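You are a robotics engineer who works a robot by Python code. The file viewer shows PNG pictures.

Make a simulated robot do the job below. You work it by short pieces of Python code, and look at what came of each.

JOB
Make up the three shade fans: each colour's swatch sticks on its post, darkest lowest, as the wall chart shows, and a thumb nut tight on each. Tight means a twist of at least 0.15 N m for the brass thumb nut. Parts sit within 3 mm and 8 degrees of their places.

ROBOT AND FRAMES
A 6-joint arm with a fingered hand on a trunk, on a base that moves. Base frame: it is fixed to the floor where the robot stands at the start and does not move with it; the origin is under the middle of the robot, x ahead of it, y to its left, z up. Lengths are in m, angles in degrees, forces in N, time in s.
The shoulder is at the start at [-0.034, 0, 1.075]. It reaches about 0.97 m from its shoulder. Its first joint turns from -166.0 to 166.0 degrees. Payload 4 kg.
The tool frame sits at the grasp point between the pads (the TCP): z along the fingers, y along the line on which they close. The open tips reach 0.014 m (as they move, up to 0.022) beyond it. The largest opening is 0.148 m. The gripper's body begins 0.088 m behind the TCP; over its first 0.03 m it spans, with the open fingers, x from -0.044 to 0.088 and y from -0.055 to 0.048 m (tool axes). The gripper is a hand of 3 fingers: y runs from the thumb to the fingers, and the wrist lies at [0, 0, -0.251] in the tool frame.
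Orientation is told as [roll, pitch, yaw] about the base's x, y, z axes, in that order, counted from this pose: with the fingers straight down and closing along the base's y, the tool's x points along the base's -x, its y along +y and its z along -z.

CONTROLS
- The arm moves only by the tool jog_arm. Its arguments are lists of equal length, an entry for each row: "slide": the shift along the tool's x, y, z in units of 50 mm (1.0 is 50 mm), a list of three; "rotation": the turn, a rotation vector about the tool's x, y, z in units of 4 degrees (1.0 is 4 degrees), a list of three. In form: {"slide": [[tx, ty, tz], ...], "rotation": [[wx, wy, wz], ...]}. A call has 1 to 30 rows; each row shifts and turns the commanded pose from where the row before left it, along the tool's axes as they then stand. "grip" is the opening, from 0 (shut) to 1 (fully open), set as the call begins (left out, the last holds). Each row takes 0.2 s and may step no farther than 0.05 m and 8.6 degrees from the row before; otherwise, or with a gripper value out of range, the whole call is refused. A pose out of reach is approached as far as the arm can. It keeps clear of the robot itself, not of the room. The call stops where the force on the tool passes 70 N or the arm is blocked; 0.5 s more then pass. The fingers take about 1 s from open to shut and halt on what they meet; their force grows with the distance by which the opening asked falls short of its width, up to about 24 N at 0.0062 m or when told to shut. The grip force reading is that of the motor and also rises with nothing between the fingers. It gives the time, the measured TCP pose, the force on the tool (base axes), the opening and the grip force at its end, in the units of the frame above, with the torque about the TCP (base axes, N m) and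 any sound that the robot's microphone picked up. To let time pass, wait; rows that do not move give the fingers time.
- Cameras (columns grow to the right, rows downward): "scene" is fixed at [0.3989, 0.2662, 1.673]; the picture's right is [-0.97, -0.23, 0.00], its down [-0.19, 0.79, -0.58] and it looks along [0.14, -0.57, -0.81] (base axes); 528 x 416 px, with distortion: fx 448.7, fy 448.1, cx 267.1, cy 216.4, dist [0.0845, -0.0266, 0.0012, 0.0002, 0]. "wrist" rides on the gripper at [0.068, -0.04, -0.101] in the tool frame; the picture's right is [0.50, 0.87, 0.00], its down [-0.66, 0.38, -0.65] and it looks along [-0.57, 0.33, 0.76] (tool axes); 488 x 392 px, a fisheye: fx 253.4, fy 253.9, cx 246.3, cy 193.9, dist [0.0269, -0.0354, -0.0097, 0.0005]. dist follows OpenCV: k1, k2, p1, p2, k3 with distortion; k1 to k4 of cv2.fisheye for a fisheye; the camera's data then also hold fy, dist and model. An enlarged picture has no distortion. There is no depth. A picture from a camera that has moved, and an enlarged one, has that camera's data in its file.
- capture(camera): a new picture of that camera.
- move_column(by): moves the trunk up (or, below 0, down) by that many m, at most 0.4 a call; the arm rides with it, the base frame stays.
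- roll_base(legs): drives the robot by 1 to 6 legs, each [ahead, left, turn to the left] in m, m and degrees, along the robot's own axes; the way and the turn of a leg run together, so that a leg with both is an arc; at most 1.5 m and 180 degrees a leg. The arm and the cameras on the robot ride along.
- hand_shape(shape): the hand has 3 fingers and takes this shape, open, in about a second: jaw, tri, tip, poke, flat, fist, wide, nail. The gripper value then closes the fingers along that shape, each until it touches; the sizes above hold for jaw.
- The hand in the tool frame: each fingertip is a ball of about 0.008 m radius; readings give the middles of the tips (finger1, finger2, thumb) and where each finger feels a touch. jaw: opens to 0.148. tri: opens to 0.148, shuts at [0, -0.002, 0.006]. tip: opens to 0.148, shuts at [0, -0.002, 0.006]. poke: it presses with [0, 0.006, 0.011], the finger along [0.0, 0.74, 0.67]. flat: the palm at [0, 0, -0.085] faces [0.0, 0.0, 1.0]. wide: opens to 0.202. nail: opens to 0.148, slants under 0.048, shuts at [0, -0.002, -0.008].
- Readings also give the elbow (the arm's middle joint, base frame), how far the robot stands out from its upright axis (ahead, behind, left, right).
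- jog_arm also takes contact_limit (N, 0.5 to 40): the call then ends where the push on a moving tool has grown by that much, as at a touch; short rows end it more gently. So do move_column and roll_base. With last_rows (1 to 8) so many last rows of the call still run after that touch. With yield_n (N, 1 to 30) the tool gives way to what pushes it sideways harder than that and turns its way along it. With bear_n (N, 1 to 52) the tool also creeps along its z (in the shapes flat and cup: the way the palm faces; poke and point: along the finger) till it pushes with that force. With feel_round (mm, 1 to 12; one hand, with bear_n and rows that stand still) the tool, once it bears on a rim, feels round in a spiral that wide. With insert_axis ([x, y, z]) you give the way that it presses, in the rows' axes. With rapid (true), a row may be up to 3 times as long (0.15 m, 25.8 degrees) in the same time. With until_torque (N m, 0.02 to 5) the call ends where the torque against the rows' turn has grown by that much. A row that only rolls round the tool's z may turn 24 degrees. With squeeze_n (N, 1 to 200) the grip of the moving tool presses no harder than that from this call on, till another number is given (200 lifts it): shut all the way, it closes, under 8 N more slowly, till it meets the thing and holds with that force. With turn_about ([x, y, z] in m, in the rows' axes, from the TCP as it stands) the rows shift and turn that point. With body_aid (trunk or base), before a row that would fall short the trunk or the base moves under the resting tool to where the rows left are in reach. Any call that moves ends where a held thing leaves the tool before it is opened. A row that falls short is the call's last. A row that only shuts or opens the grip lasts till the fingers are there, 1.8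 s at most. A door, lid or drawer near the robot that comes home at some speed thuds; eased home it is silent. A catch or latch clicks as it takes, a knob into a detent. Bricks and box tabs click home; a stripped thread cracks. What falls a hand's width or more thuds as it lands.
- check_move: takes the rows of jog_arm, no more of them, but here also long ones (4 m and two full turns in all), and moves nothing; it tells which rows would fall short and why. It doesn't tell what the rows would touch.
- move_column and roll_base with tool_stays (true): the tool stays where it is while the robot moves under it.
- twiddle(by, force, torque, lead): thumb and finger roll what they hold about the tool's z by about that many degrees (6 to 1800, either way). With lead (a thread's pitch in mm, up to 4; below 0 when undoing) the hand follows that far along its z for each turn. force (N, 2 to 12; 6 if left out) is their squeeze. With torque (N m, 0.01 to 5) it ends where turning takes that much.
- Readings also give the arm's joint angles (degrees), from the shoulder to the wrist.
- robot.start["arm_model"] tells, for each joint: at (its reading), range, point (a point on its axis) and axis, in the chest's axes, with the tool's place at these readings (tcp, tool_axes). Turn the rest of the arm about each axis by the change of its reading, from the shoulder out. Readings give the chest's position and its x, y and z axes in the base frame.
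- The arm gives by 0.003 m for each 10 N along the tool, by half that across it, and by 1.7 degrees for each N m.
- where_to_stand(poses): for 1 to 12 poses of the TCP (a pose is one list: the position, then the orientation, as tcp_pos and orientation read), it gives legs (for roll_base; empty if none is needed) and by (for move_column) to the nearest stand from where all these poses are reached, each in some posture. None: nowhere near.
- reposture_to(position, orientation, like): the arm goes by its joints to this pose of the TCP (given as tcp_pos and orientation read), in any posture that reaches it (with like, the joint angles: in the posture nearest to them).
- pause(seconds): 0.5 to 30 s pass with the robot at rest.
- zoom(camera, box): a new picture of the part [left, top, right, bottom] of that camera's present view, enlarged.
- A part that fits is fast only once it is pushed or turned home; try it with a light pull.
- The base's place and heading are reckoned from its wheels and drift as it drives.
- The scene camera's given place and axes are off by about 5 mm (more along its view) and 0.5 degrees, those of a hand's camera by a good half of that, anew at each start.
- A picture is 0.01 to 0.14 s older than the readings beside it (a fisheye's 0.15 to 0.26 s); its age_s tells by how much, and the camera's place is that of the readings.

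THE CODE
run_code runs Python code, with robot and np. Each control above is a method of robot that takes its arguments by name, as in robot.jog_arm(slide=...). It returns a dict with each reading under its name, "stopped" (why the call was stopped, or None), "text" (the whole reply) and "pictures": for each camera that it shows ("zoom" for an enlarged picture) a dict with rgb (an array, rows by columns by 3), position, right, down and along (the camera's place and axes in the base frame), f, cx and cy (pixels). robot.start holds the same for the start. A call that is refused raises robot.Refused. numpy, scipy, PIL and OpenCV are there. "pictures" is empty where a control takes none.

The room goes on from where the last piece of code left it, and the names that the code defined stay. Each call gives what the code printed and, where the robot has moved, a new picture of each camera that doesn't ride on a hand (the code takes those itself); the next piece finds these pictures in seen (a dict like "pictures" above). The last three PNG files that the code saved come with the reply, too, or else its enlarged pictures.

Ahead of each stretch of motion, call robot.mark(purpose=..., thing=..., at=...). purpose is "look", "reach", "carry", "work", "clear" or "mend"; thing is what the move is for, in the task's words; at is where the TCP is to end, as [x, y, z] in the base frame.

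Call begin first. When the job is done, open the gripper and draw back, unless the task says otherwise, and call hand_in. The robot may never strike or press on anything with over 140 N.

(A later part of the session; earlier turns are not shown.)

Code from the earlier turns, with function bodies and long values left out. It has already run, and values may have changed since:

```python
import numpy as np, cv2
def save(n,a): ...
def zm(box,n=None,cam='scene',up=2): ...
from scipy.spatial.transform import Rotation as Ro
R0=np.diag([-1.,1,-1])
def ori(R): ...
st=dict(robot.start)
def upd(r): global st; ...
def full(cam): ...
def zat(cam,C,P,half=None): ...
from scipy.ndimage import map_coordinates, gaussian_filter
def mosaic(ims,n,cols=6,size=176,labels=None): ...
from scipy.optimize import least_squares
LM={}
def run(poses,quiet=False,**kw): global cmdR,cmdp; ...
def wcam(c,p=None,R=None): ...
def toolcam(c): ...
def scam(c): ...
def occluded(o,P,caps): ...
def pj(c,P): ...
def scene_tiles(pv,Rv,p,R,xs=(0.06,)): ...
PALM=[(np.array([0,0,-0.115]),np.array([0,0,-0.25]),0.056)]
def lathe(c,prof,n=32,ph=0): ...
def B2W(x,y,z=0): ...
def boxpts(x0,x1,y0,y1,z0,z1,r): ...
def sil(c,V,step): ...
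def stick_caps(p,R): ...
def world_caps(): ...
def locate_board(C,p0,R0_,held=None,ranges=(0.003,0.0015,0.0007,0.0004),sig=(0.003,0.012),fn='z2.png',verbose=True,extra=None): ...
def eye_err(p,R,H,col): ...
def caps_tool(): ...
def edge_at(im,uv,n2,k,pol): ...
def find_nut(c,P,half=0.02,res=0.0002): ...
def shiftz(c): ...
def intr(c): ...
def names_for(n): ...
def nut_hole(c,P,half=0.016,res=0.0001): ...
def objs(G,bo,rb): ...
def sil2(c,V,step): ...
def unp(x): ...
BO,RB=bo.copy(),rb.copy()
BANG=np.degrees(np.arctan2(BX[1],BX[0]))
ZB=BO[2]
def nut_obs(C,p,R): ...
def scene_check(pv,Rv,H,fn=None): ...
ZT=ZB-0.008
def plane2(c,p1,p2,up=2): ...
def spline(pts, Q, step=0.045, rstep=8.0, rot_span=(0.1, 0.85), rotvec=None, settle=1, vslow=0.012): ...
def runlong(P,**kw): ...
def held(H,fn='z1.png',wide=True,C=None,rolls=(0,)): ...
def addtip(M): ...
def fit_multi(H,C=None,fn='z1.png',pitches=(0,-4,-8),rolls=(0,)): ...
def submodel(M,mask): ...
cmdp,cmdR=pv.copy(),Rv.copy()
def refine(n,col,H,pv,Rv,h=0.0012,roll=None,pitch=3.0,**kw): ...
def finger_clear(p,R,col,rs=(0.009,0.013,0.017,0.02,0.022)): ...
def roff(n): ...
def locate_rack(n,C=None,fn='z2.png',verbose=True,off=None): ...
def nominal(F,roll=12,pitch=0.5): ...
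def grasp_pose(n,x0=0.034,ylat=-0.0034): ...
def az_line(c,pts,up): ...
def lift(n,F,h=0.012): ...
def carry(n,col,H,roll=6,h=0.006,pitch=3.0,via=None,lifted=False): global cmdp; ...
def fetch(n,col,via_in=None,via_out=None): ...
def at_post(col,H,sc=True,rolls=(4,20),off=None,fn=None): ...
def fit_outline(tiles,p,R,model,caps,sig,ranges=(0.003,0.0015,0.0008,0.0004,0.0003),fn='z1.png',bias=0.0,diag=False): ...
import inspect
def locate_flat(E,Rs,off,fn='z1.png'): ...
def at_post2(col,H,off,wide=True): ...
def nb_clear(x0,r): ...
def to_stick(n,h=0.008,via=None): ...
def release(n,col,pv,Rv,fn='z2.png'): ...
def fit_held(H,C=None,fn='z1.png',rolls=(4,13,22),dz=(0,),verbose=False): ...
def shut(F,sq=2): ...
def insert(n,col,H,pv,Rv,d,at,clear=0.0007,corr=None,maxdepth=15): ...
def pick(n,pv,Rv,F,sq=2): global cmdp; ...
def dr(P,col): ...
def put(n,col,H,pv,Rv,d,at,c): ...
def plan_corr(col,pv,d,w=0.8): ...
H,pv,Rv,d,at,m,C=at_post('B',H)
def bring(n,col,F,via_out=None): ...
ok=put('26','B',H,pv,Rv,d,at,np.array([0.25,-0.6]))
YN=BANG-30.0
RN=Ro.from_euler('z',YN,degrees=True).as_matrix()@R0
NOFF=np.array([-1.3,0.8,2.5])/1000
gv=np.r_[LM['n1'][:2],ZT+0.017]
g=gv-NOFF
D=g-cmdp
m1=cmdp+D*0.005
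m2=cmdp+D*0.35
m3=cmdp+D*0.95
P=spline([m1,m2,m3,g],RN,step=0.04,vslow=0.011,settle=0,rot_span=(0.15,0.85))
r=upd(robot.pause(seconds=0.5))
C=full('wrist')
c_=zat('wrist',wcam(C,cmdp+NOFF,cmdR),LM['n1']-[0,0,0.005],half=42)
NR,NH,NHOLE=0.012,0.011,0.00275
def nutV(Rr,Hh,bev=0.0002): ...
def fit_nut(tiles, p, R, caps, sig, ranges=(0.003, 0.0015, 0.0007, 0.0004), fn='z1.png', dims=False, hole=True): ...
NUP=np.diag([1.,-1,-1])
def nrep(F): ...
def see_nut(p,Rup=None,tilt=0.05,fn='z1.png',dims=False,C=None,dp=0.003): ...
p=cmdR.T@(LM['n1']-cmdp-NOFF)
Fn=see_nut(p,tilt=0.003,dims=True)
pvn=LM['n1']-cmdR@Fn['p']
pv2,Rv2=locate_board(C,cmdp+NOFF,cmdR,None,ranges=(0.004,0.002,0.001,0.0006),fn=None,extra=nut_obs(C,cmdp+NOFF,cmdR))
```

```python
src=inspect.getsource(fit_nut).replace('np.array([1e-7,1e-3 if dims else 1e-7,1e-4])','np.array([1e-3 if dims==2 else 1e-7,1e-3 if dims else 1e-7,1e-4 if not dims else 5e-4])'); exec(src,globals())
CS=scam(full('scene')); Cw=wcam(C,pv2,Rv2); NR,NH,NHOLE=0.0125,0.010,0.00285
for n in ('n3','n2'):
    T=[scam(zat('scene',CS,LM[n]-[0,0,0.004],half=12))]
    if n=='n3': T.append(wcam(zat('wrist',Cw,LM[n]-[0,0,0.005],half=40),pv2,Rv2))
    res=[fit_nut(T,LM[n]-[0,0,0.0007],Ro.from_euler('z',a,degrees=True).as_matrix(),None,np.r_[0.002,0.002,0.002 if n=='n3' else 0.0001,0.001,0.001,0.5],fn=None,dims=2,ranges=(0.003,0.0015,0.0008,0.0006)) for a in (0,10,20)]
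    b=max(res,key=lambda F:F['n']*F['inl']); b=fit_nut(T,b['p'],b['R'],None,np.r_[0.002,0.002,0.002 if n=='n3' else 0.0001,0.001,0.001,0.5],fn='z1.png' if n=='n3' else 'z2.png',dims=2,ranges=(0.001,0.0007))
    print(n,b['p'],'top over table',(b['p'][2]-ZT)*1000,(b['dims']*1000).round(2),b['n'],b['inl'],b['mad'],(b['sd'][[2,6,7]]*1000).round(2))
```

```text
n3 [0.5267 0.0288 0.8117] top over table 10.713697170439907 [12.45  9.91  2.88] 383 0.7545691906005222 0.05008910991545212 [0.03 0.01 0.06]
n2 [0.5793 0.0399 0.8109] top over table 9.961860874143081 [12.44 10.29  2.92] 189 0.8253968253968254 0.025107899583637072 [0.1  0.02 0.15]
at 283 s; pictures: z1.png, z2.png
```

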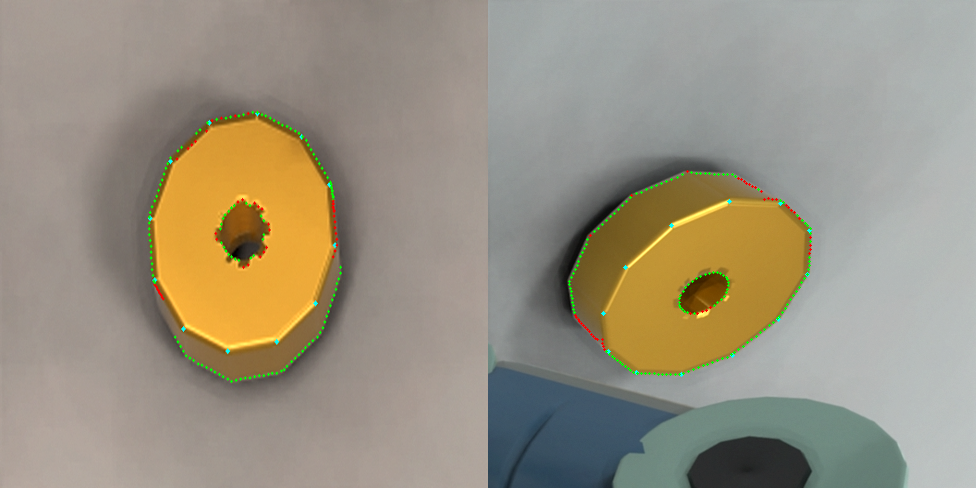

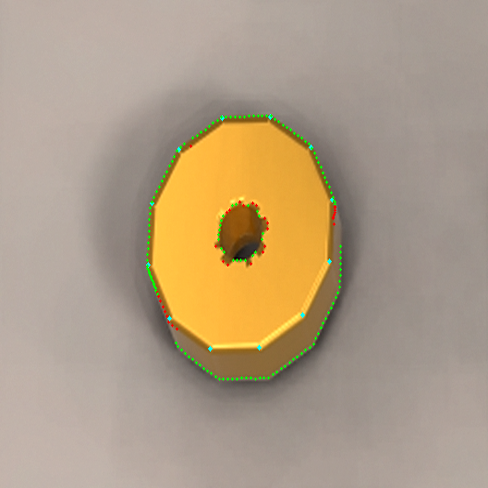

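```python
NR,NH,NHOLE=0.01244,0.010,0.00287
Fn=see_nut(p,tilt=0.004,fn=None)
def nut_down(Fn,drift=(0,0)):
    global cmdp
    c0=cmdp.copy(); dl=cmdR@np.array([Fn['p'][0],Fn['p'][1],0])-np.array([drift[0],drift[1],0]); dl[2]=0; h0=(Fn['p'][2]+NH)*1000
    P=[(c0+dl*w+[0,0,(h-h0)/1000],cmdR.copy()) for h,w in ((h0-4.5,0.8),(h0*0.3+2.2,1),(2.6,1),(1.1,1),(0.3,1),(-0.3,1),(-0.8,1),(-1.3,1),(-1.8,1))]
    robot.mark(purpose='reach',thing='thumb nut',at=(c0+NOFF+dl-[0,0,h0/1000]).tolist())
    r=run(P,contact_limit=1.0,quiet=True); print('touch:',r['stopped'] and r['stopped'][:20],r['force'],r.get('touch'))
    F=see_nut(np.array([0,0,-NH]),Rup=NUP,tilt=0.004)
    if r['stopped']: cmdp[2]=c0[2]+(F['p'][2]-Fn['p'][2])
    return F
F1=nut_down(Fn); print(st['tcp_pos'],cmdp)
```

```text
nut top (tool mm) [-0.52  0.58  6.19] axis tilt x,y [-0.19  0.23] phase 6.8 n 183 inl 0.92 mad 0.040 sd [0.03 0.02 0.05] [0.11 0.13 0.2 ] dims [12.44 10.    2.88]
touch: None [-0.1, 0.0, 0.1] None
nut top (tool mm) [ -1.41   0.36 -11.89] axis tilt x,y [-0.32  0.23] phase 7.3 n 161 inl 0.89 mad 0.037 sd [0.03 0.02 0.05] [0.11 0.15 0.22] dims [12.44 10.    2.89]
[0.5412, -0.0518, 0.8016] [ 0.5479 -0.055   0.7974]
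at 285 s; pictures: scene, z1.png
```

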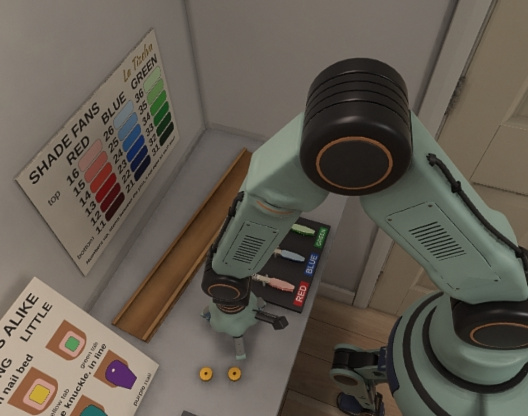

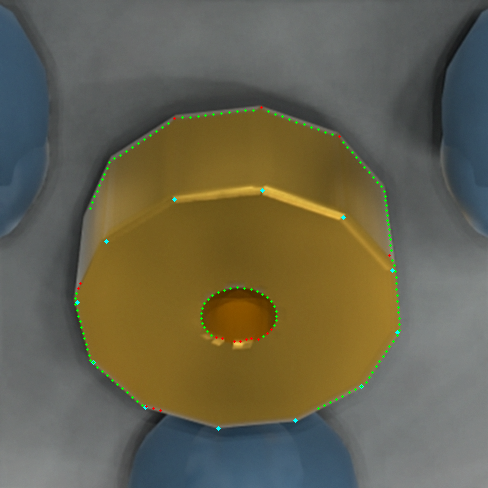

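```python
r=run([(cmdp.copy(),cmdR.copy())],grip=0,squeeze_n=5,quiet=True); r=upd(robot.pause(seconds=0.5)); print(r['text'])
F2=see_nut(np.array([0,0,-0.0115]),tilt=0.05)
```

```text
time: 286.5
tcp_pos: [0.5419, -0.0524, 0.8007]
orientation: [0.0, -0.1, -36.4]
force: [0.3, 0.5, -0.3]
mean force: [0.1, -0.13, 0.34]
ft_torque: [0.02, -0.01, 0.0]
finger_gap: 0.0215
gripper_force: 4.6
shape: nail
fingertips: [[0.0148, 0.0082, -0.0083], [-0.0152, 0.0081, -0.0075], [-0.0004, -0.0187, -0.0093]]
touch: [[0.0097, 0.0046, -0.0075], [-0.0097, 0.0065, -0.0082], [0.0005, -0.0129, -0.0085]]
joint angles: [-4.9, 24.3, 0.0, 126.7, -2.3, 19.4, -46.4]
elbow: [0.3919, -0.0676, 1.3653]
trunk travel left (down, up): [-0.228, 0.089]
robot x, y, heading: [0.186, -0.0873, 0.1]
stands out: [0.426, 0.302, 0.353, 0.26]
chest position: [0.1222, -0.0879, 1.0801]
chest axes: [[0.9859, 0.004, -0.1673], [-0.0041, 1.0, 0.0], [0.1673, 0.0007, 0.9859]]
nut top (tool mm) [ -0.52  -0.33 -12.82] axis tilt x,y [-1.44  0.36] phase 6.3 n 103 inl 0.88 mad 0.031 sd [0.04 0.03 0.06] [0.22 0.23 0.33] dims [12.44 10.    2.86]
at 287 s; pictures: scene, z1.png
```

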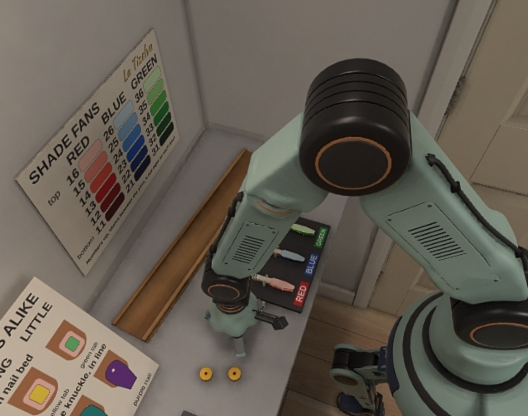

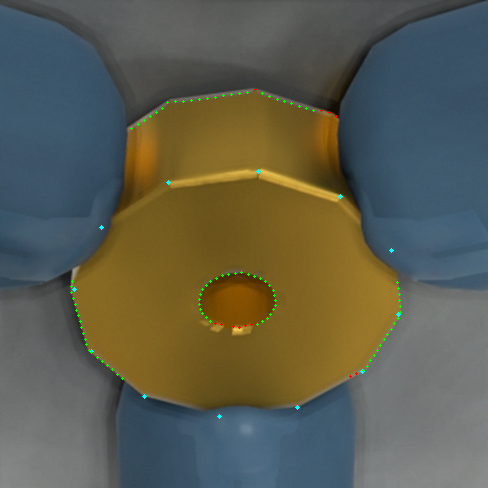

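```python
def nut_bottom(F): return F['p']-F['R'][:,2]*NH
def nut_carry(F,col,off,h=0.005):
    qv=LM[col+'post']+[0,0,h]-RN@nut_bottom(F); q=qv-off; p0=cmdp.copy(); D=q-p0
    m1=p0+D*0.01; m1[2]=p0[2]+0.014; m2=p0+D*0.22; m2[2]=0.841; m2b=p0+D*0.6; m2b[2]=0.850; m3=p0+D*0.96; m3[2]=q[2]+0.009
    P=spline([m1,m2,m2b,m3,q],RN,step=0.045,vslow=0.009,settle=0); print([((p+off-[0,0,ZB])*1000).round(0).tolist() for p,R in P])
    robot.mark(purpose='carry',thing='thumb nut',at=qv.tolist())
    r=run(P,quiet=True); print(r['stopped']); r=upd(robot.pause(seconds=0.5)); print(r['finger_gap'],r['gripper_force'],r['fingertips'],r.get('touch'))
NUTON={}
def nut_caps(p,R):
    return [(p-R[:,2]*0.005+R@np.array([0.007*np.cos(a),0.007*np.sin(a),0]),p-R[:,2]*0.005+R@np.array([0.007*np.cos(a+1.05),0.007*np.sin(a+1.05),0]),0.008) for a in np.arange(6)*1.047]
_wc0=world_caps
def world_caps():
    out=_wc0()
    for col,p in NUTON.items(): out+=nut_caps(p,np.eye(3))
    return out
_ct0=caps_tool
def nut_at_post(F,col,off,fn2='z2.png',tilt=0.05):
    global caps_tool
    C=full('wrist'); F=see_nut(F['p'],tilt=tilt,C=C)
    caps_tool=lambda:_ct0()+nut_caps(F['p'],F['R'])
    try: pv,Rv=locate_board(C,cmdp+off,cmdR,None,ranges=(0.004,0.002,0.001,0.0006,0.0004),fn=fn2)
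    finally: caps_tool=_ct0
    d=RB.T@(pv+Rv@nut_bottom(F)-LM[col+'post'])*1000; ax=RB.T@Rv@F['R'][:,2]; tz=RB.T@(-Rv[:,2]); t=RB.T@(pv-LM[col+'post'])*1000
    print('offset',((pv-cmdp)*1000).round(2),(ori(Rv)-ori(cmdR)).round(2),'| nut bottom vs post top',d.round(2),'nut tilt',np.degrees(ax[:2]).round(2),'| TCP',t.round(2),'tool tilt',np.degrees(tz[:2]).round(2)); return F,pv,Rv,d
offG=np.array([-0.2,1.2,2.7])/1000
nut_carry(F2,'G',offG)
Fn,pv,Rv,d=nut_at_post(F2,'G',offG)
```

```text
[[548.0, -55.0, -1.0], [548.0, -62.0, 13.0], [548.0, -84.0, 26.0], [548.0, -115.0, 35.0], [548.0, -156.0, 40.0], [548.0, -199.0, 43.0], [549.0, -237.0, 43.0], [549.0, -269.0, 40.0], [549.0, -295.0, 36.0], [549.0, -313.0, 31.0], [549.0, -323.0, 25.0], [549.0, -326.0, 22.0]]
None
0.0214 4.9 [[0.0148, 0.0082, -0.0083], [-0.0152, 0.0081, -0.0075], [-0.0004, -0.0187, -0.0093]] [[0.0096, 0.0049, -0.0084], [-0.0095, 0.007, -0.0079], [0.0011, -0.0134, -0.0084]]
nut top (tool mm) [ -0.76  -0.19 -12.53] axis tilt x,y [-1.35  0.21] phase 6.2 n 103 inl 0.90 mad 0.032 sd [0.04 0.03 0.06] [0.18 0.27 0.33] dims [12.44 10.    2.85]
board dp [-0.   -1.17  0.08] drot [-0.17 -0.04  0.39] sd [0.03 0.02 0.15] [0.07 0.08 0.02] Bp1:60/+0.00/0.02 Bp2:25/+0.02/0.02 Gp1:39/+0.01/0.02 Gp2:40/+0.02/0.03 board:40/-0.03/0.03
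offset [-0.2   0.03  2.78] [-0.1  -0.14  0.39] | nut bottom vs post top [ 0.4  -1.17  4.79] nut tilt [-1.35  0.64] | TCP [-0.39 -0.54  2.25] tool tilt [-0.07  0.16]
at 290 s; pictures: scene, z1.png, z2.png
```

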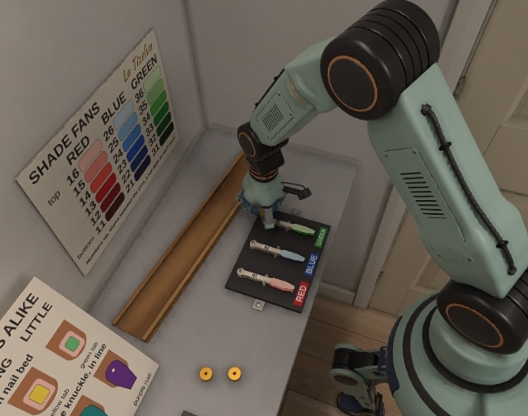

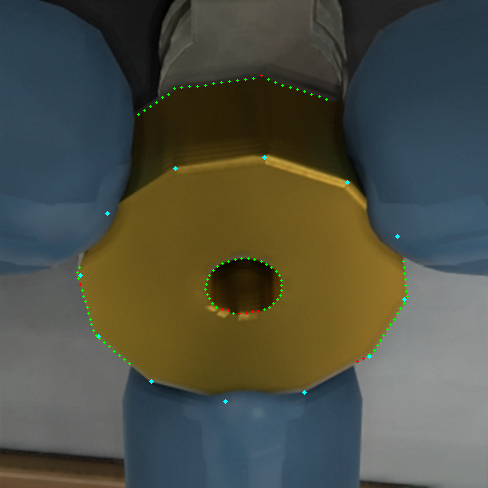

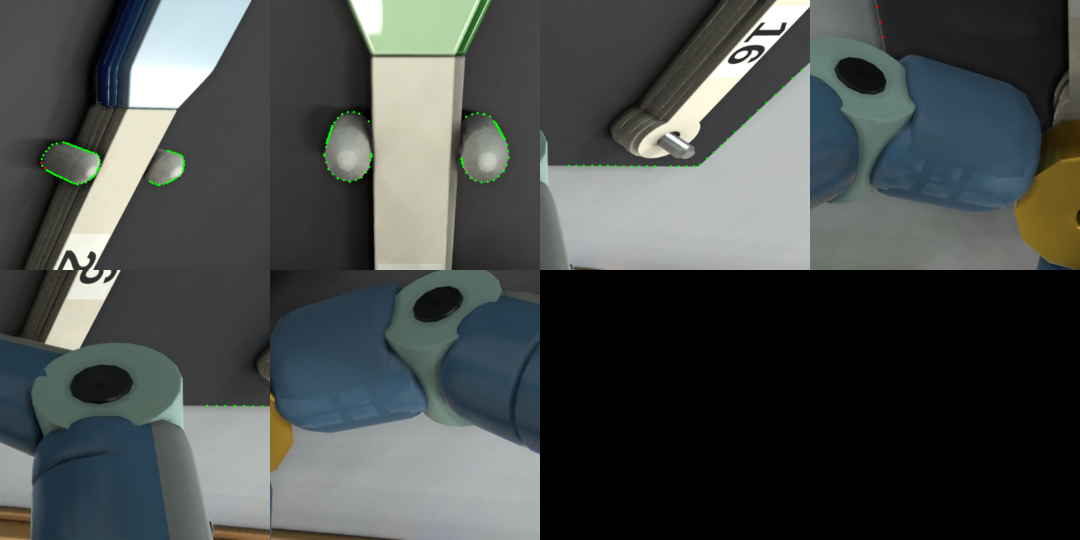

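```python
def nut_lower(d,corr,col,hend=-4.2,lim=2.0):
    c0=cmdp.copy(); dl=RB@np.array([corr[0],corr[1],0])/1000; h0=d[2]
    hs=[((h0+1.5)/2,0.8),(1.2,1)]+[(h,1) for h in np.arange(0.2,hend,-0.7)]
    P=[(c0+dl*w+[0,0,(h-h0)/1000],cmdR.copy()) for h,w in hs]
    robot.mark(purpose='carry',thing='thumb nut',at=(pv+dl+[0,0,(-1.5-h0)/1000]).tolist())
    r=run(P,contact_limit=lim,quiet=True); print(r['stopped'],r['force'],'rows',[round(h,1) for h,w in hs]); r=upd(robot.pause(seconds=0.5)); print(r['text'])
off=pv-cmdp; cz0=cmdp[2]; pvz0=pv[2]
nut_lower(d,(-0.1,0.95),'G')
Fn,pv,Rv,d=nut_at_post(Fn,'G',off+[0,0,0.001])
```

```text
stopped in row 5: the force on the tool changed by as much as was asked; the commanded pose now lies on the row's line, as far along as the tool got [0.8, -0.3, -1.8] rows [np.float64(3.1), 1.2, np.float64(0.2), np.float64(-0.5), np.float64(-1.2), np.float64(-1.9), np.float64(-2.6), np.float64(-3.3), np.float64(-4.0)]
time: 291.8
tcp_pos: [0.5482, -0.3245, 0.8258]
orientation: [0.0, 0.0, -36.3]
force: [2.4, 0.9, 0.1]
mean force: [0.79, 0.41, -1.36]
ft_torque: [0.0, 0.0, 0.02]
finger_gap: 0.0214
gripper_force: 3.4
shape: nail
fingertips: [[0.0148, 0.0082, -0.0083], [-0.0152, 0.0081, -0.0075], [-0.0003, -0.0199, -0.0079]]
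touch: [[0.0087, 0.0057, -0.0074], [-0.0102, 0.008, -0.0083], [0.0006, -0.0132, -0.0079]]
joint angles: [31.6, 28.1, 0.0, 113.0, 9.8, 31.1, -93.0]
elbow: [0.3821, -0.1963, 1.3545]
trunk travel left (down, up): [-0.228, 0.089]
robot x, y, heading: [0.186, -0.0873, 0.1]
stands out: [0.432, 0.301, 0.353, 0.302]
chest position: [0.1223, -0.0879, 1.0801]
chest axes: [[0.9859, 0.0041, -0.1675], [-0.0041, 1.0, 0.0], [0.1675, 0.0007, 0.9859]]
nut top (tool mm) [ -1.1   -0.35 -12.  ] axis tilt x,y [-1.03  1.13] phase 4.8 n 108 inl 0.90 mad 0.031 sd [0.05 0.03 0.06] [0.22 0.22 0.3 ] dims [12.44 10.    2.84]
board dp [-0.1   0.41  1.67] drot [-0.17 -0.    0.41] sd [0.03 0.02 0.15] [0.07 0.08 0.02] Bp1:59/+0.00/0.02 Bp2:24/+0.01/0.02 Gp1:42/+0.01/0.01 Gp2:40/+0.03/0.03 board:34/-0.03/0.04
offset [-0.31  0.44  5.45] [-0.13 -0.1   0.41] | nut bottom vs post top [ 0.39  0.04 -1.85] nut tilt [-1.48 -0.31] | TCP [-0.65  0.8  -3.86] tool tilt [-0.02  0.17]
at 292 s; pictures: scene, z1.png, z2.png
```

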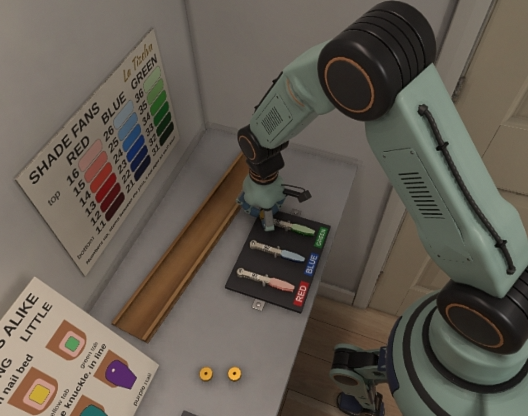

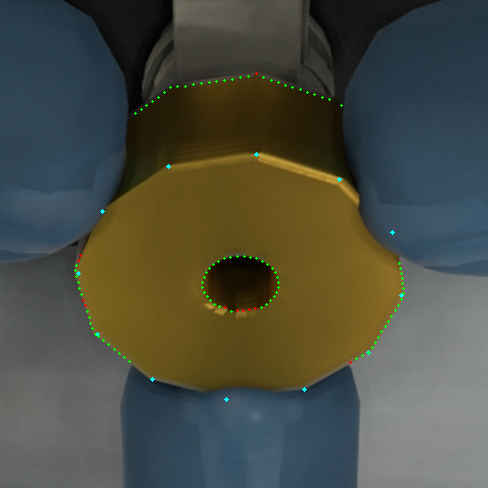

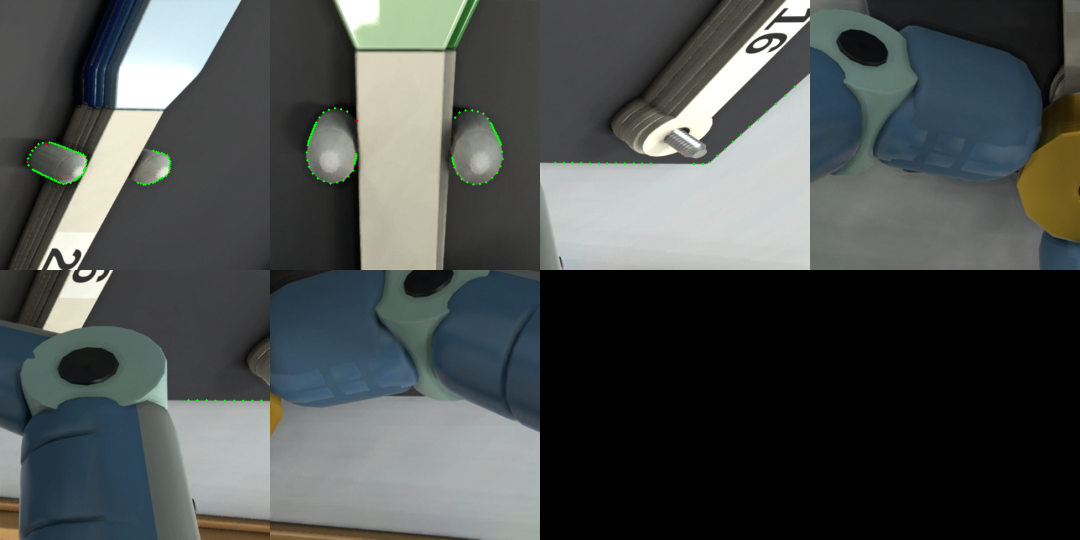

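```python
cmdp[2]=pv[2]-0.00278+0.0003
robot.mark(purpose='work',thing='thumb nut',at=(pv-[0,0,0.0012]).tolist())
t0=st['time']; r=upd(robot.twiddle(by=720,force=6,torque=0.08,lead=0.8)); print(r['text']); print([k for k in r]); print(r['time']-t0)
cmdp[2]-=0.0016
Fn,pv,Rv,d=nut_at_post(Fn,'G',np.array([-0.3,0.44,2.6])/1000)
```

```text
time: 331.5
tcp_pos: [0.5477, -0.3251, 0.8255]
orientation: [0.0, -0.7, 143.2]
force: [0.0, 0.3, -0.1]
mean force: [-0.09, -0.07, -0.5]
ft_torque: [-0.03, -0.03, 0.0]
finger_gap: 0.03
gripper_force: 0.0
shape: nail
fingertips: [[0.0195, 0.0109, -0.0084], [-0.0202, 0.0109, -0.0086], [0.0001, -0.0237, -0.0091]]
joint angles: [31.6, 28.7, 0.0, 112.2, 9.6, 32.0, 87.5]
elbow: [0.3816, -0.1983, 1.35]
trunk travel left (down, up): [-0.228, 0.089]
robot x, y, heading: [0.186, -0.0873, 0.1]
stands out: [0.47, 0.302, 0.353, 0.313]
chest position: [0.1222, -0.0879, 1.0801]
chest axes: [[0.9859, 0.004, -0.1673], [-0.0041, 1.0, 0.0], [0.1673, 0.0007, 0.9859]]
fingers rolled: 720.0
strokes: 5
['stopped', 'text', 'time', 'tcp_pos', 'orientation', 'force', 'mean force', 'ft_torque', 'finger_gap', 'gripper_force', 'shape', 'fingertips', 'joint angles', 'elbow', 'trunk travel left (down, up)', 'robot x, y, heading', 'stands out', 'chest position', 'chest axes', 'fingers rolled', 'strokes', 'pictures']
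39.69999999999999
nut top (tool mm) [ -1.44   0.49 -12.16] axis tilt x,y [1.55 1.33] phase 18.9 n 150 inl 0.71 mad 0.041 sd [0.05 0.03 0.07] [0.17 0.15 0.31] dims [12.44 10.    2.89]
Traceback (most recent call last):
  File "code142", line 5, in <module>
    Fn,pv,Rv,d=nut_at_post(Fn,'G',np.array([-0.3,0.44,2.6])/1000)
               ~~~~~~~~~~~^^^^^^^^^^^^^^^^^^^^^^^^^^^^^^^^^^^^^^^
  File "code140", line 21, in nut_at_post
    try: pv,Rv=locate_board(C,cmdp+off,cmdR,None,ranges=(0.004,0.002,0.001,0.0006,0.0004),fn=fn2)
               ~~~~~~~~~~~~^^^^^^^^^^^^^^^^^^^^^^^^^^^^^^^^^^^^^^^^^^^^^^^^^^^^^^^^^^^^^^^^^^^^^^
  File "code36", line 76, in locate_board
    A=np.array(A); ti=A[:,0].astype(int); nm=np.array(nm)
                      ~^^^^^
IndexError: too many indices for array: array is 1-dimensional, but 2 were indexed
at 332 s; pictures: scene, z1.png
```

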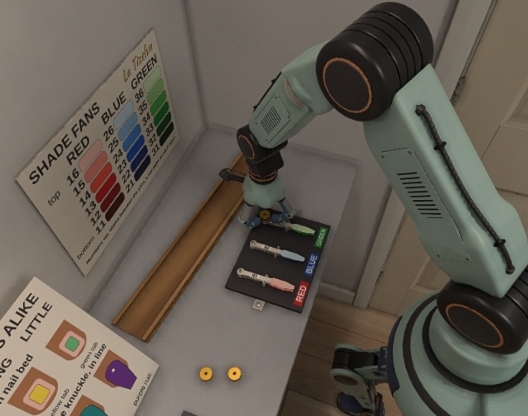

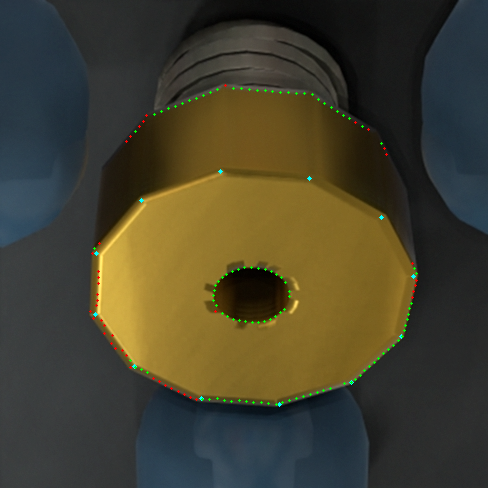

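```python
cmdR=Ro.from_euler('z',YN+180,degrees=True).as_matrix()@R0
Fn,pv,Rv,d=nut_at_post(Fn,'G',np.array([-0.3,0.44,2.6])/1000)
def nut_scene(col,zguess,fn='z3.png',pv=None,Rv=None):
    CS=scam(full('scene')); P=LM[col+'post']+[0,0,zguess+NH]; T=[scam(zat('scene',CS,P-[0,0,0.004],half=12))]
    caps=None if pv is None else [(pv+Rv@a,pv+Rv@b,r) for a,b,r in caps_tool()+PALM]
    res=[fit_nut(T,P,Ro.from_euler('z',a,degrees=True).as_matrix(),caps,np.r_[0.0002,0.00005,0.004,0.002,0.002,0.5],fn=None,ranges=(0.003,0.0015,0.0008,0.0006)) for a in (0,10,20)]
    b=max(res,key=lambda F:F['n']*F['inl']); b=fit_nut(T,P+[0,0,b['p'][2]-P[2]],b['R'],caps,np.r_[0.0001,0.00002,0.004,0.002,0.002,0.5],fn=fn,ranges=(0.001,0.0007))
    e=(b['p']-LM[col+'post']-[0,0,NH])*1000; print('scene: nut bottom vs post top',e.round(2),'phase %.1f'%(np.degrees(np.arctan2(b['R'][1,0],b['R'][0,0]))%30),b['n'],'inl %.2f'%b['inl']); return e
e=nut_scene('G',-0.0034,pv=pv,Rv=Rv)
```

```text
nut top (tool mm) [ -1.41   0.46 -12.22] axis tilt x,y [1.24 1.1 ] phase 19.0 n 151 inl 0.73 mad 0.052 sd [0.05 0.03 0.07] [0.18 0.16 0.32] dims [12.44 10.    2.88]
board dp [-0.76  0.27 -1.55] drot [ 0.78  0.41 -0.02] sd [0.11 0.06 0.15] [0.04 0.04 0.04] Blab:44/-0.06/0.06 Bp1:45/+0.07/0.07 Bp2:1/+0.42/0.42 Glab:20/-0.06/0.06 Rp2:4/+0.30/0.30 board:147/-0.03/0.06
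offset [-1.06  0.71  1.05] [-0.37 -0.8  -0.02] | nut bottom vs post top [-2.77  0.97 -4.66] nut tilt [-0.02  0.85] | TCP [-1.43  0.97 -6.89] tool tilt [ 0.5  -0.72]
scene: nut bottom vs post top [-0.02 -0.   -3.05] phase 1.9 115 inl 0.79
at 332 s; pictures: z1.png, z2.png, z3.png
```

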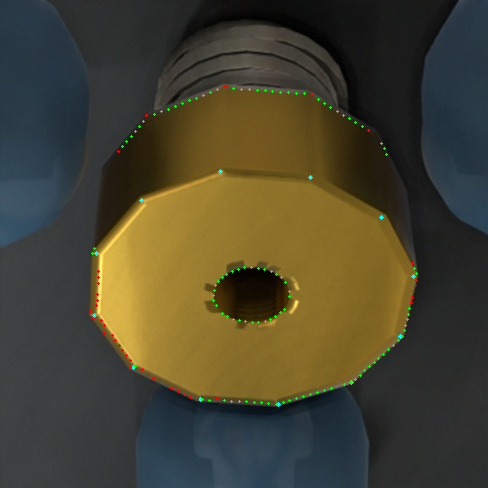

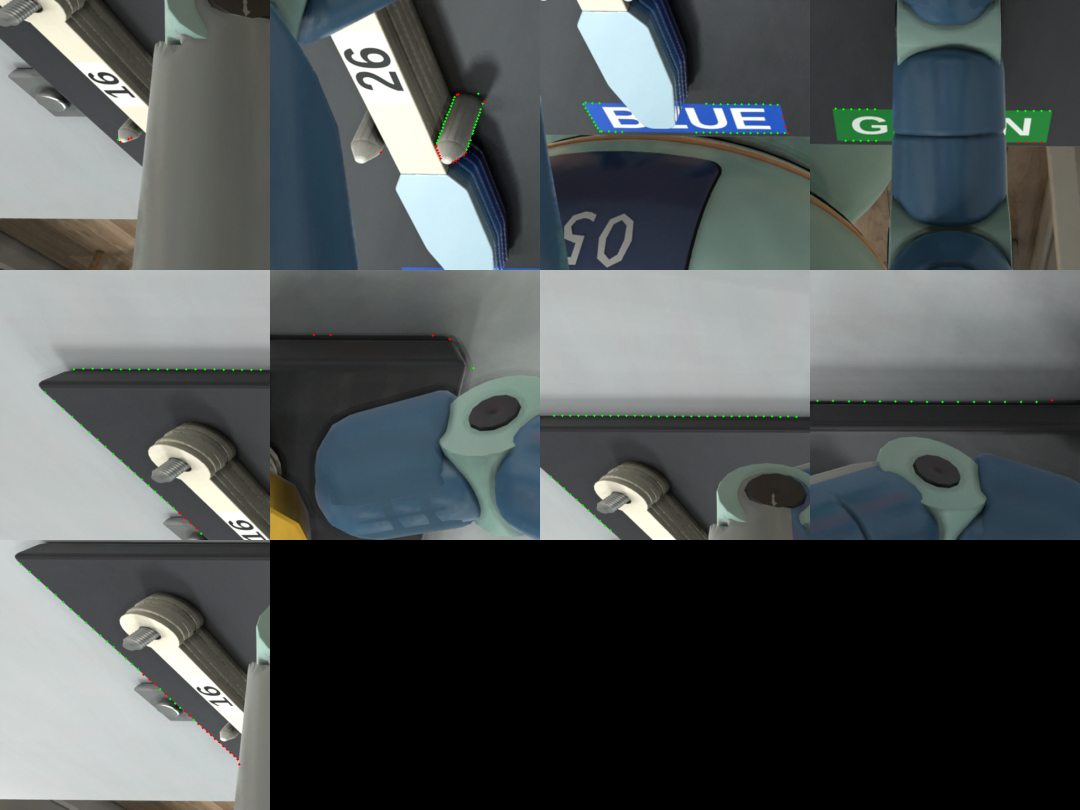

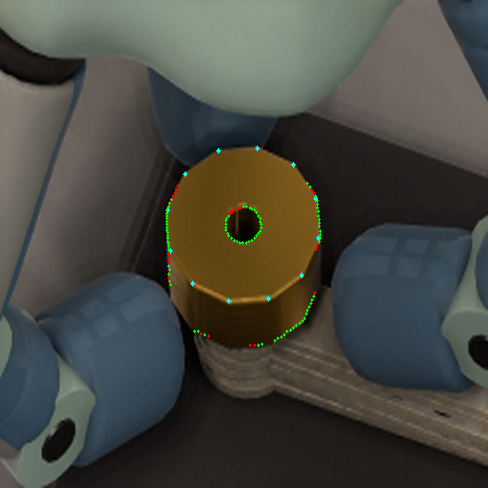

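```python
def ring_overlay(F,gap,fn='z1.png'):
    C=full('wrist'); b=nut_bottom(F); c=toolcam(zat('wrist',toolcam(C),b+np.array([0.007,-0.004,0.008]),half=24)); vis=np.clip(c['rgb']*2.2,0,255).astype(np.uint8); vis=cv2.resize(vis,None,fx=1.6,fy=1.6,interpolation=cv2.INTER_CUBIC)
    t=np.radians(np.arange(-90,31,6))
    for k in range(7):
        P=np.c_[b[0]+0.0079*np.cos(t),b[1]+0.0079*np.sin(t),np.full(len(t),b[2]+gap+0.002*k)]
        for u,v in pj(c,P)[0]*1.6+0.3: cv2.circle(vis,(int(round(u)),int(round(v))),1,(0,255,255) if k<6 else (255,0,0),-1)
    save(fn,vis)
ring_overlay(Fn,0.00445)
```

```text
at 332 s; pictures: z1.png
```

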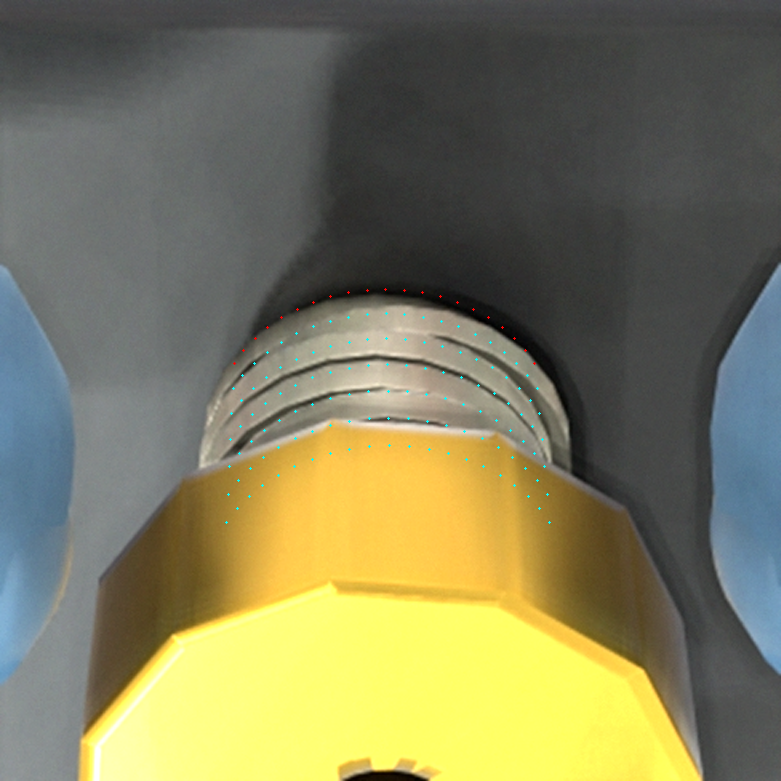

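```python
def roll_rows(deg,top=23.5):
    a=abs(deg); n=1
    while True:
        w=np.minimum(1,np.minimum(np.arange(1,n+1),np.arange(n,0,-1))/2.2); s=w/w.sum()*a
        if s.max()<=top: return np.sign(deg)*s
        n+=1
def spin(deg,dz=0.0,grip=None,steps=None,wait=True,**kw):
    # turn about the tool's z, sinking dz along it
    global cmdp,cmdR
    s=roll_rows(deg) if steps is None else np.asarray(steps,float); pre=[0.]*(1 if (grip is not None and wait) else 0); s=np.r_[pre,s]
    sl=[[0,0,float(dz*a/deg/0.05)] for a in s]; ro=[[0,0,float(a/4)] for a in s]
    if grip is not None: kw['grip']=grip
    j0=st['joint angles'][-1]; r=upd(robot.jog_arm(slide=sl,rotation=ro,**kw)); done=deg if not r['stopped'] else r['joint angles'][-1]-j0
    cmdp=cmdp+cmdR[:,2]*dz*done/deg; cmdR=cmdR@Ro.from_euler('z',done,degrees=True).as_matrix()
    print('t %.1f'%r['time'],'asked %.0f'%deg,'j7',r['joint angles'][-1],'ori',r['orientation'],'F',r['force'],'T',r['ft_torque'],'gap',r['finger_gap'],'gf',r['gripper_force'],r['stopped'] or '',[l for l in r['text'].split('\n') if 'sound' in l or 'heard' in l]); return r
print(robot.start['arm_model'][-1] if isinstance(robot.start['arm_model'],list) else robot.start['arm_model'])
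print(robot.check_move(slide=[[0,0,0]]*3,rotation=[[0,0,-20],[0,0,-20],[0,0,-22]])['text'])
```

```text
{'at': [68.47, 7.22, 0.0, 107.96, 10.21, 61.64, -163.07], 'range': [[-164.0, 164.0], [-84.0, 118.0], [0.0, 0.0], [2.0, 147.0], [-164.0, 164.0], [-115.0, 115.0], [-172.0, 172.0]], 'point': [[0.03, 0.0, -0.1675], [0.03, 0.0, 0.0], [0.0352, -0.0131, 0.1114], [0.0611, -0.0788, 0.3667], [0.1038, -0.187, 0.354], [0.1819, -0.3848, 0.2541], [0.1936, -0.3848, 0.1851]], 'axis': [[0.0, 0.0, -1.0], [0.9302, 0.3671, 0.0], [0.0, 0.0, 0.0], [0.9302, 0.3671, 0.0], [0.3322, -0.8419, -0.4253], [0.9431, 0.2911, 0.1605], [0.1677, 0.0, -0.9858]], 'slides': [False, False, False, False, False, False, False], 'tcp': [0.2239, -0.3848, 0.0069], 'tool_axes': [[-0.9858, 0.0001, -0.1677], [0.0001, 1.0, 0.0], [0.1677, 0.0, -0.9858]]}
every row is in reach
fingertips at the last pose, as now bent (base frame): [[0.525, -0.326, 0.832], [0.559, -0.306, 0.832], [0.56, -0.345, 0.833]]
at 332 s; pictures: scene
```

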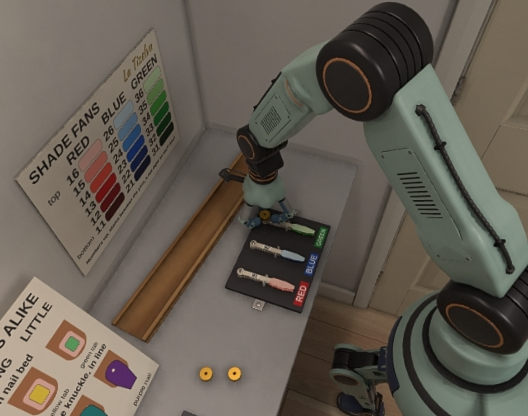

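```python
robot.mark(purpose='work',thing='thumb nut',at=(LM['Gpost']-[0,0,0.005]).tolist())
try: r=spin(-160-st['joint angles'][-1],dz=-0.001)
except robot.Refused as e: print('refused',e)
else:
    Fa=see_nut(np.array([-0.001,0,-0.0112]),fn='z2.png')
    r=spin(320,dz=0.0006,grip=0,squeeze_n=4,until_torque=0.08); print(r['text'])
    Fb=see_nut(np.array([-0.001,0,-0.0112]))
    e=nut_scene('G',-0.0038,pv=cmdp+[-0.0003,0.0004,0.0026],Rv=cmdR)
```

```text
t 334.3 asked -248 j7 -160.0 ori [0.5, 0.1, 30.5] F [1.3, 0.0, -0.6] T [-0.01, 0.02, 0.0] gap 0.03 gf 0.1  []
nut top (tool mm) [ -1.91   0.68 -11.34] axis tilt x,y [-0.69  0.2 ] phase 23.9 n 169 inl 0.84 mad 0.035 sd [0.04 0.02 0.05] [0.13 0.16 0.22] dims [12.44 10.    2.86]
t 338.1 asked 320 j7 159.5 ori [0.6, -0.5, 70.4] F [-0.7, -0.9, 0.2] T [0.02, -0.03, 0.02] gap 0.0208 gf 3.0  []
time: 338.1
tcp_pos: [0.5481, -0.3246, 0.8237]
orientation: [0.6, -0.5, 70.4]
force: [-0.7, -0.9, 0.2]
ft_torque: [0.02, -0.03, 0.02]
finger_gap: 0.0208
gripper_force: 3.0
shape: nail
fingertips: [[0.0154, 0.0088, -0.009], [-0.0165, 0.0093, -0.0079], [-0.0001, -0.0188, -0.0073]]
touch: [[0.0092, 0.0056, -0.009], [-0.0108, 0.0059, -0.0091], [0.0001, -0.0113, -0.0082]]
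joint angles: [31.8, 28.7, 0.0, 112.2, 10.2, 32.0, 159.5]
elbow: [0.3836, -0.1991, 1.3507]
joints allow a turn about the tool's z of: [10.0, -330.0]
trunk travel left (down, up): [-0.228, 0.089]
robot x, y, heading: [0.186, -0.0873, 0.1]
stands out: [0.431, 0.302, 0.353, 0.348]
chest position: [0.1221, -0.088, 1.0801]
chest axes: [[0.9859, 0.004, -0.1672], [-0.0041, 1.0, 0.0], [0.1672, 0.0006, 0.9859]]
nut top (tool mm) [ -1.37   0.59 -11.52] axis tilt x,y [-0.37  0.4 ] phase 11.8 n 107 inl 0.81 mad 0.026 sd [0.04 0.03 0.06] [0.18 0.28 0.32] dims [12.44 10.    2.89]
scene: nut bottom vs post top [ 0.01  0.   -3.81] phase 27.4 19 inl 0.95
at 338 s; pictures: scene, z2.png, z1.png, z3.png
```

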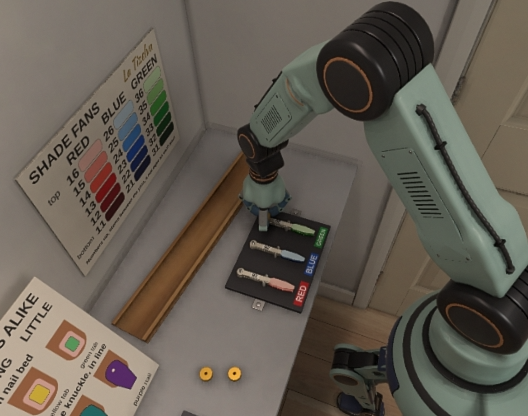

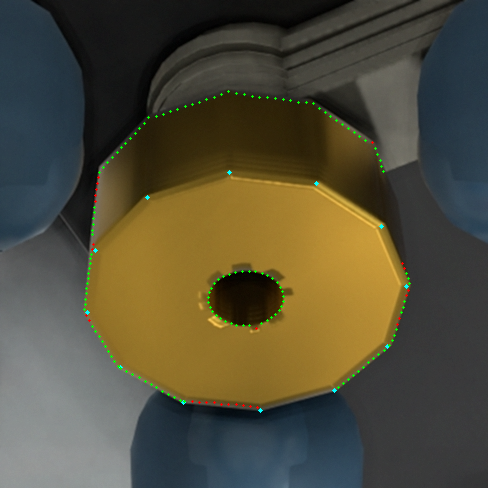

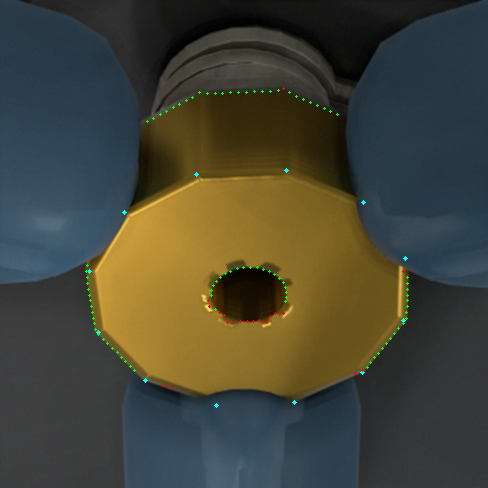

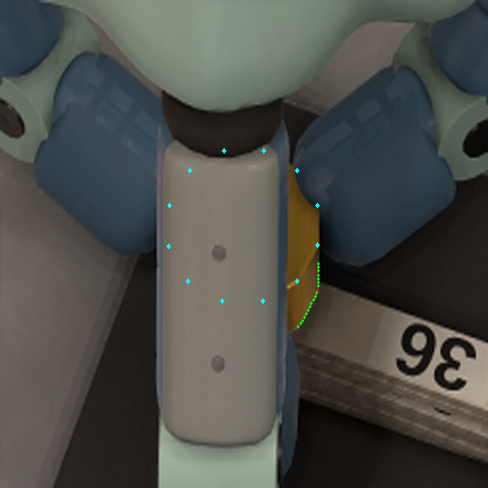

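```python
def cycle(col,k,zg,dz=0.0005,look=True,deg=None):
    for i in range(k):
        r=spin(-160-st['joint angles'][-1],dz=0.0,grip=0.029/0.148)
        if r['stopped']: return r
        if look:
            Fa=see_nut(np.array([-0.0015,0.0004,-0.0112]),fn='z2.png'); e=nut_scene(col,zg-i*0.00071,pv=cmdp+[-0.0003,0.0004,0.0026],Rv=cmdR)
        r=spin(deg or 320,dz=dz,grip=0,squeeze_n=4,until_torque=0.08)
        if r['stopped']: return r
    return r
r=cycle('G',4,-0.0038)
Fb=see_nut(np.array([-0.001,0,-0.0108]))
```

```text
t 342.4 asked -320 j7 -159.7 ori [0.9, 0.3, 30.2] F [-0.2, 0.0, 0.1] T [0.01, 0.03, 0.0] gap 0.0287 gf 0.0  []
nut top (tool mm) [ -0.64   1.15 -11.4 ] axis tilt x,y [-0.81 -0.18] phase 29.2 n 155 inl 0.72 mad 0.035 sd [0.04 0.02 0.05] [0.14 0.18 0.28] dims [12.44 10.    2.86]
scene: nut bottom vs post top [-0.02  0.   -3.76] phase 27.2 110 inl 0.76
t 346.4 asked 320 j7 160.8 ori [0.5, -0.1, 70.0] F [-0.3, 0.9, 0.2] T [-0.04, -0.07, 0.02] gap 0.0224 gf 3.9  []
t 350.7 asked -321 j7 -159.7 ori [0.9, 0.5, 30.9] F [-0.6, 0.4, 0.3] T [0.02, -0.01, 0.03] gap 0.0285 gf 0.1  []
nut top (tool mm) [ -1.17   0.47 -10.27] axis tilt x,y [-1.19 -0.28] phase 1.4 n 163 inl 0.74 mad 0.034 sd [0.04 0.02 0.05] [0.15 0.16 0.24] dims [12.44 10.    2.86]
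scene: nut bottom vs post top [-0.01  0.   -4.41] phase 26.6 117 inl 0.76
t 354.8 asked 320 j7 160.2 ori [0.8, -0.1, 70.8] F [-2.1, 1.7, 0.9] T [-0.03, -0.02, 0.04] gap 0.0216 gf 3.3  []
t 358.8 asked -320 j7 -160.0 ori [0.5, 0.5, 31.2] F [-0.4, -0.5, -0.9] T [-0.02, 0.04, 0.04] gap 0.0288 gf 0.1  []
nut top (tool mm) [-1.3   1.6  -9.68] axis tilt x,y [-0.7   0.36] phase 16.2 n 167 inl 0.85 mad 0.040 sd [0.03 0.02 0.05] [0.14 0.16 0.25] dims [12.44 10.    2.88]
scene: nut bottom vs post top [-0.02  0.   -4.74] phase 10.1 99 inl 0.73
t 362.8 asked 320 j7 159.0 ori [0.6, -0.4, 71.2] F [0.1, -0.5, 0.5] T [0.0, 0.01, 0.02] gap 0.0219 gf 2.7  []
t 366.8 asked -319 j7 -159.5 ori [0.5, 0.4, 30.4] F [0.1, -0.1, 0.4] T [0.04, 0.0, 0.01] gap 0.0283 gf 0.1  []
nut top (tool mm) [-1.54  0.9  -9.48] axis tilt x,y [-0.94  0.2 ] phase 25.3 n 169 inl 0.77 mad 0.036 sd [0.04 0.02 0.05] [0.14 0.16 0.24] dims [12.44 10.    2.86]
scene: nut bottom vs post top [-0.    0.   -4.74] phase 29.4 113 inl 0.81
t 370.9 asked 320 j7 160.6 ori [0.9, -0.4, 70.0] F [-1.6, 0.7, -0.7] T [-0.01, -0.01, 0.06] gap 0.0214 gf 3.1  []
nut top (tool mm) [-1.02 -0.36 -9.59] axis tilt x,y [-0.49  0.39] phase 13.1 n 104 inl 0.83 mad 0.023 sd [0.04 0.03 0.07] [0.18 0.28 0.3 ] dims [12.44 10.    2.9 ]
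at 371 s; pictures: scene, z2.png, z3.png, z1.png
```

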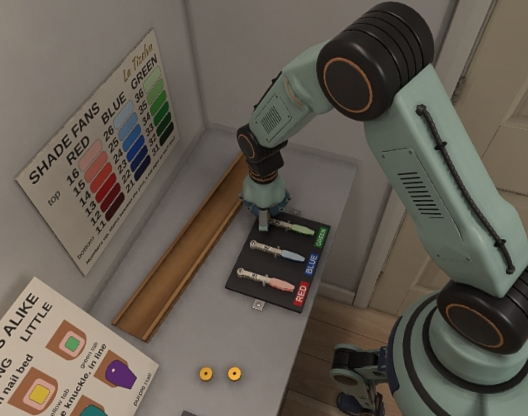

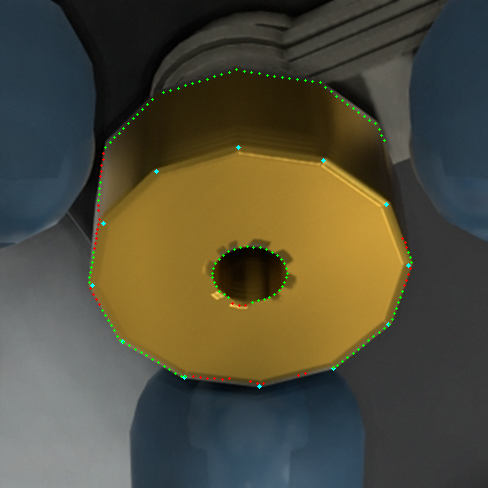

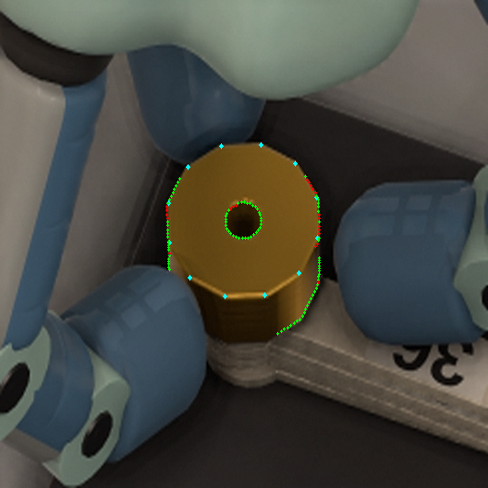

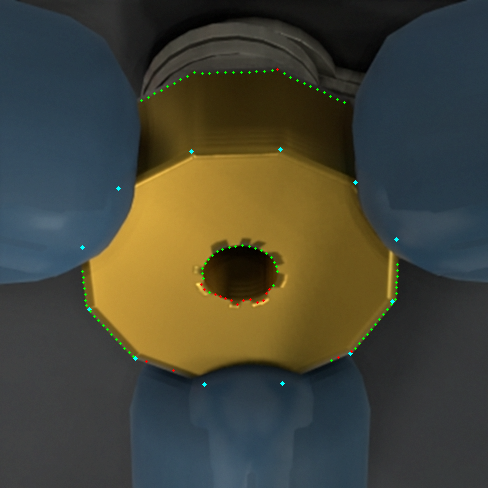

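```python
print(st['text'])
for zg in (-0.0047,-0.0056): e=nut_scene('G',zg,pv=cmdp+[-0.0003,0.0004,0.0026],Rv=cmdR)
a=zm([235,185,305,240],None,cam='scene'); save('z2.png',np.clip(a['rgb']*1.6,0,255))
ring_overlay(Fb,0.0027)
```

```text
time: 370.9
tcp_pos: [0.546, -0.3249, 0.8253]
orientation: [0.9, -0.4, 70.0]
force: [-1.6, 0.7, -0.7]
ft_torque: [-0.01, -0.01, 0.06]
finger_gap: 0.0214
gripper_force: 3.1
shape: nail
fingertips: [[0.0157, 0.0093, -0.0098], [-0.014, 0.0092, -0.0083], [0.0001, -0.0188, -0.0089]]
touch: [[0.0109, 0.0048, -0.0092], [-0.0107, 0.0052, -0.0075], [-0.0015, -0.013, -0.0091]]
joint angles: [31.7, 28.6, 0.0, 112.1, 9.7, 32.4, 160.6]
elbow: [0.3825, -0.1999, 1.3502]
joints allow a turn about the tool's z of: [10.0, -330.0]
trunk travel left (down, up): [-0.228, 0.089]
robot x, y, heading: [0.186, -0.0873, 0.1]
stands out: [0.431, 0.302, 0.353, 0.348]
chest position: [0.1221, -0.0879, 1.0801]
chest axes: [[0.9859, 0.004, -0.1672], [-0.0041, 1.0, 0.0], [0.1672, 0.0007, 0.9859]]
scene: nut bottom vs post top [-0.01 -0.   -4.76] phase 26.3 16 inl 0.94
scene: nut bottom vs post top [-0.   -0.   -4.74] phase 26.3 16 inl 0.94
at 371 s; pictures: z3.png, z2.png, z1.png
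```

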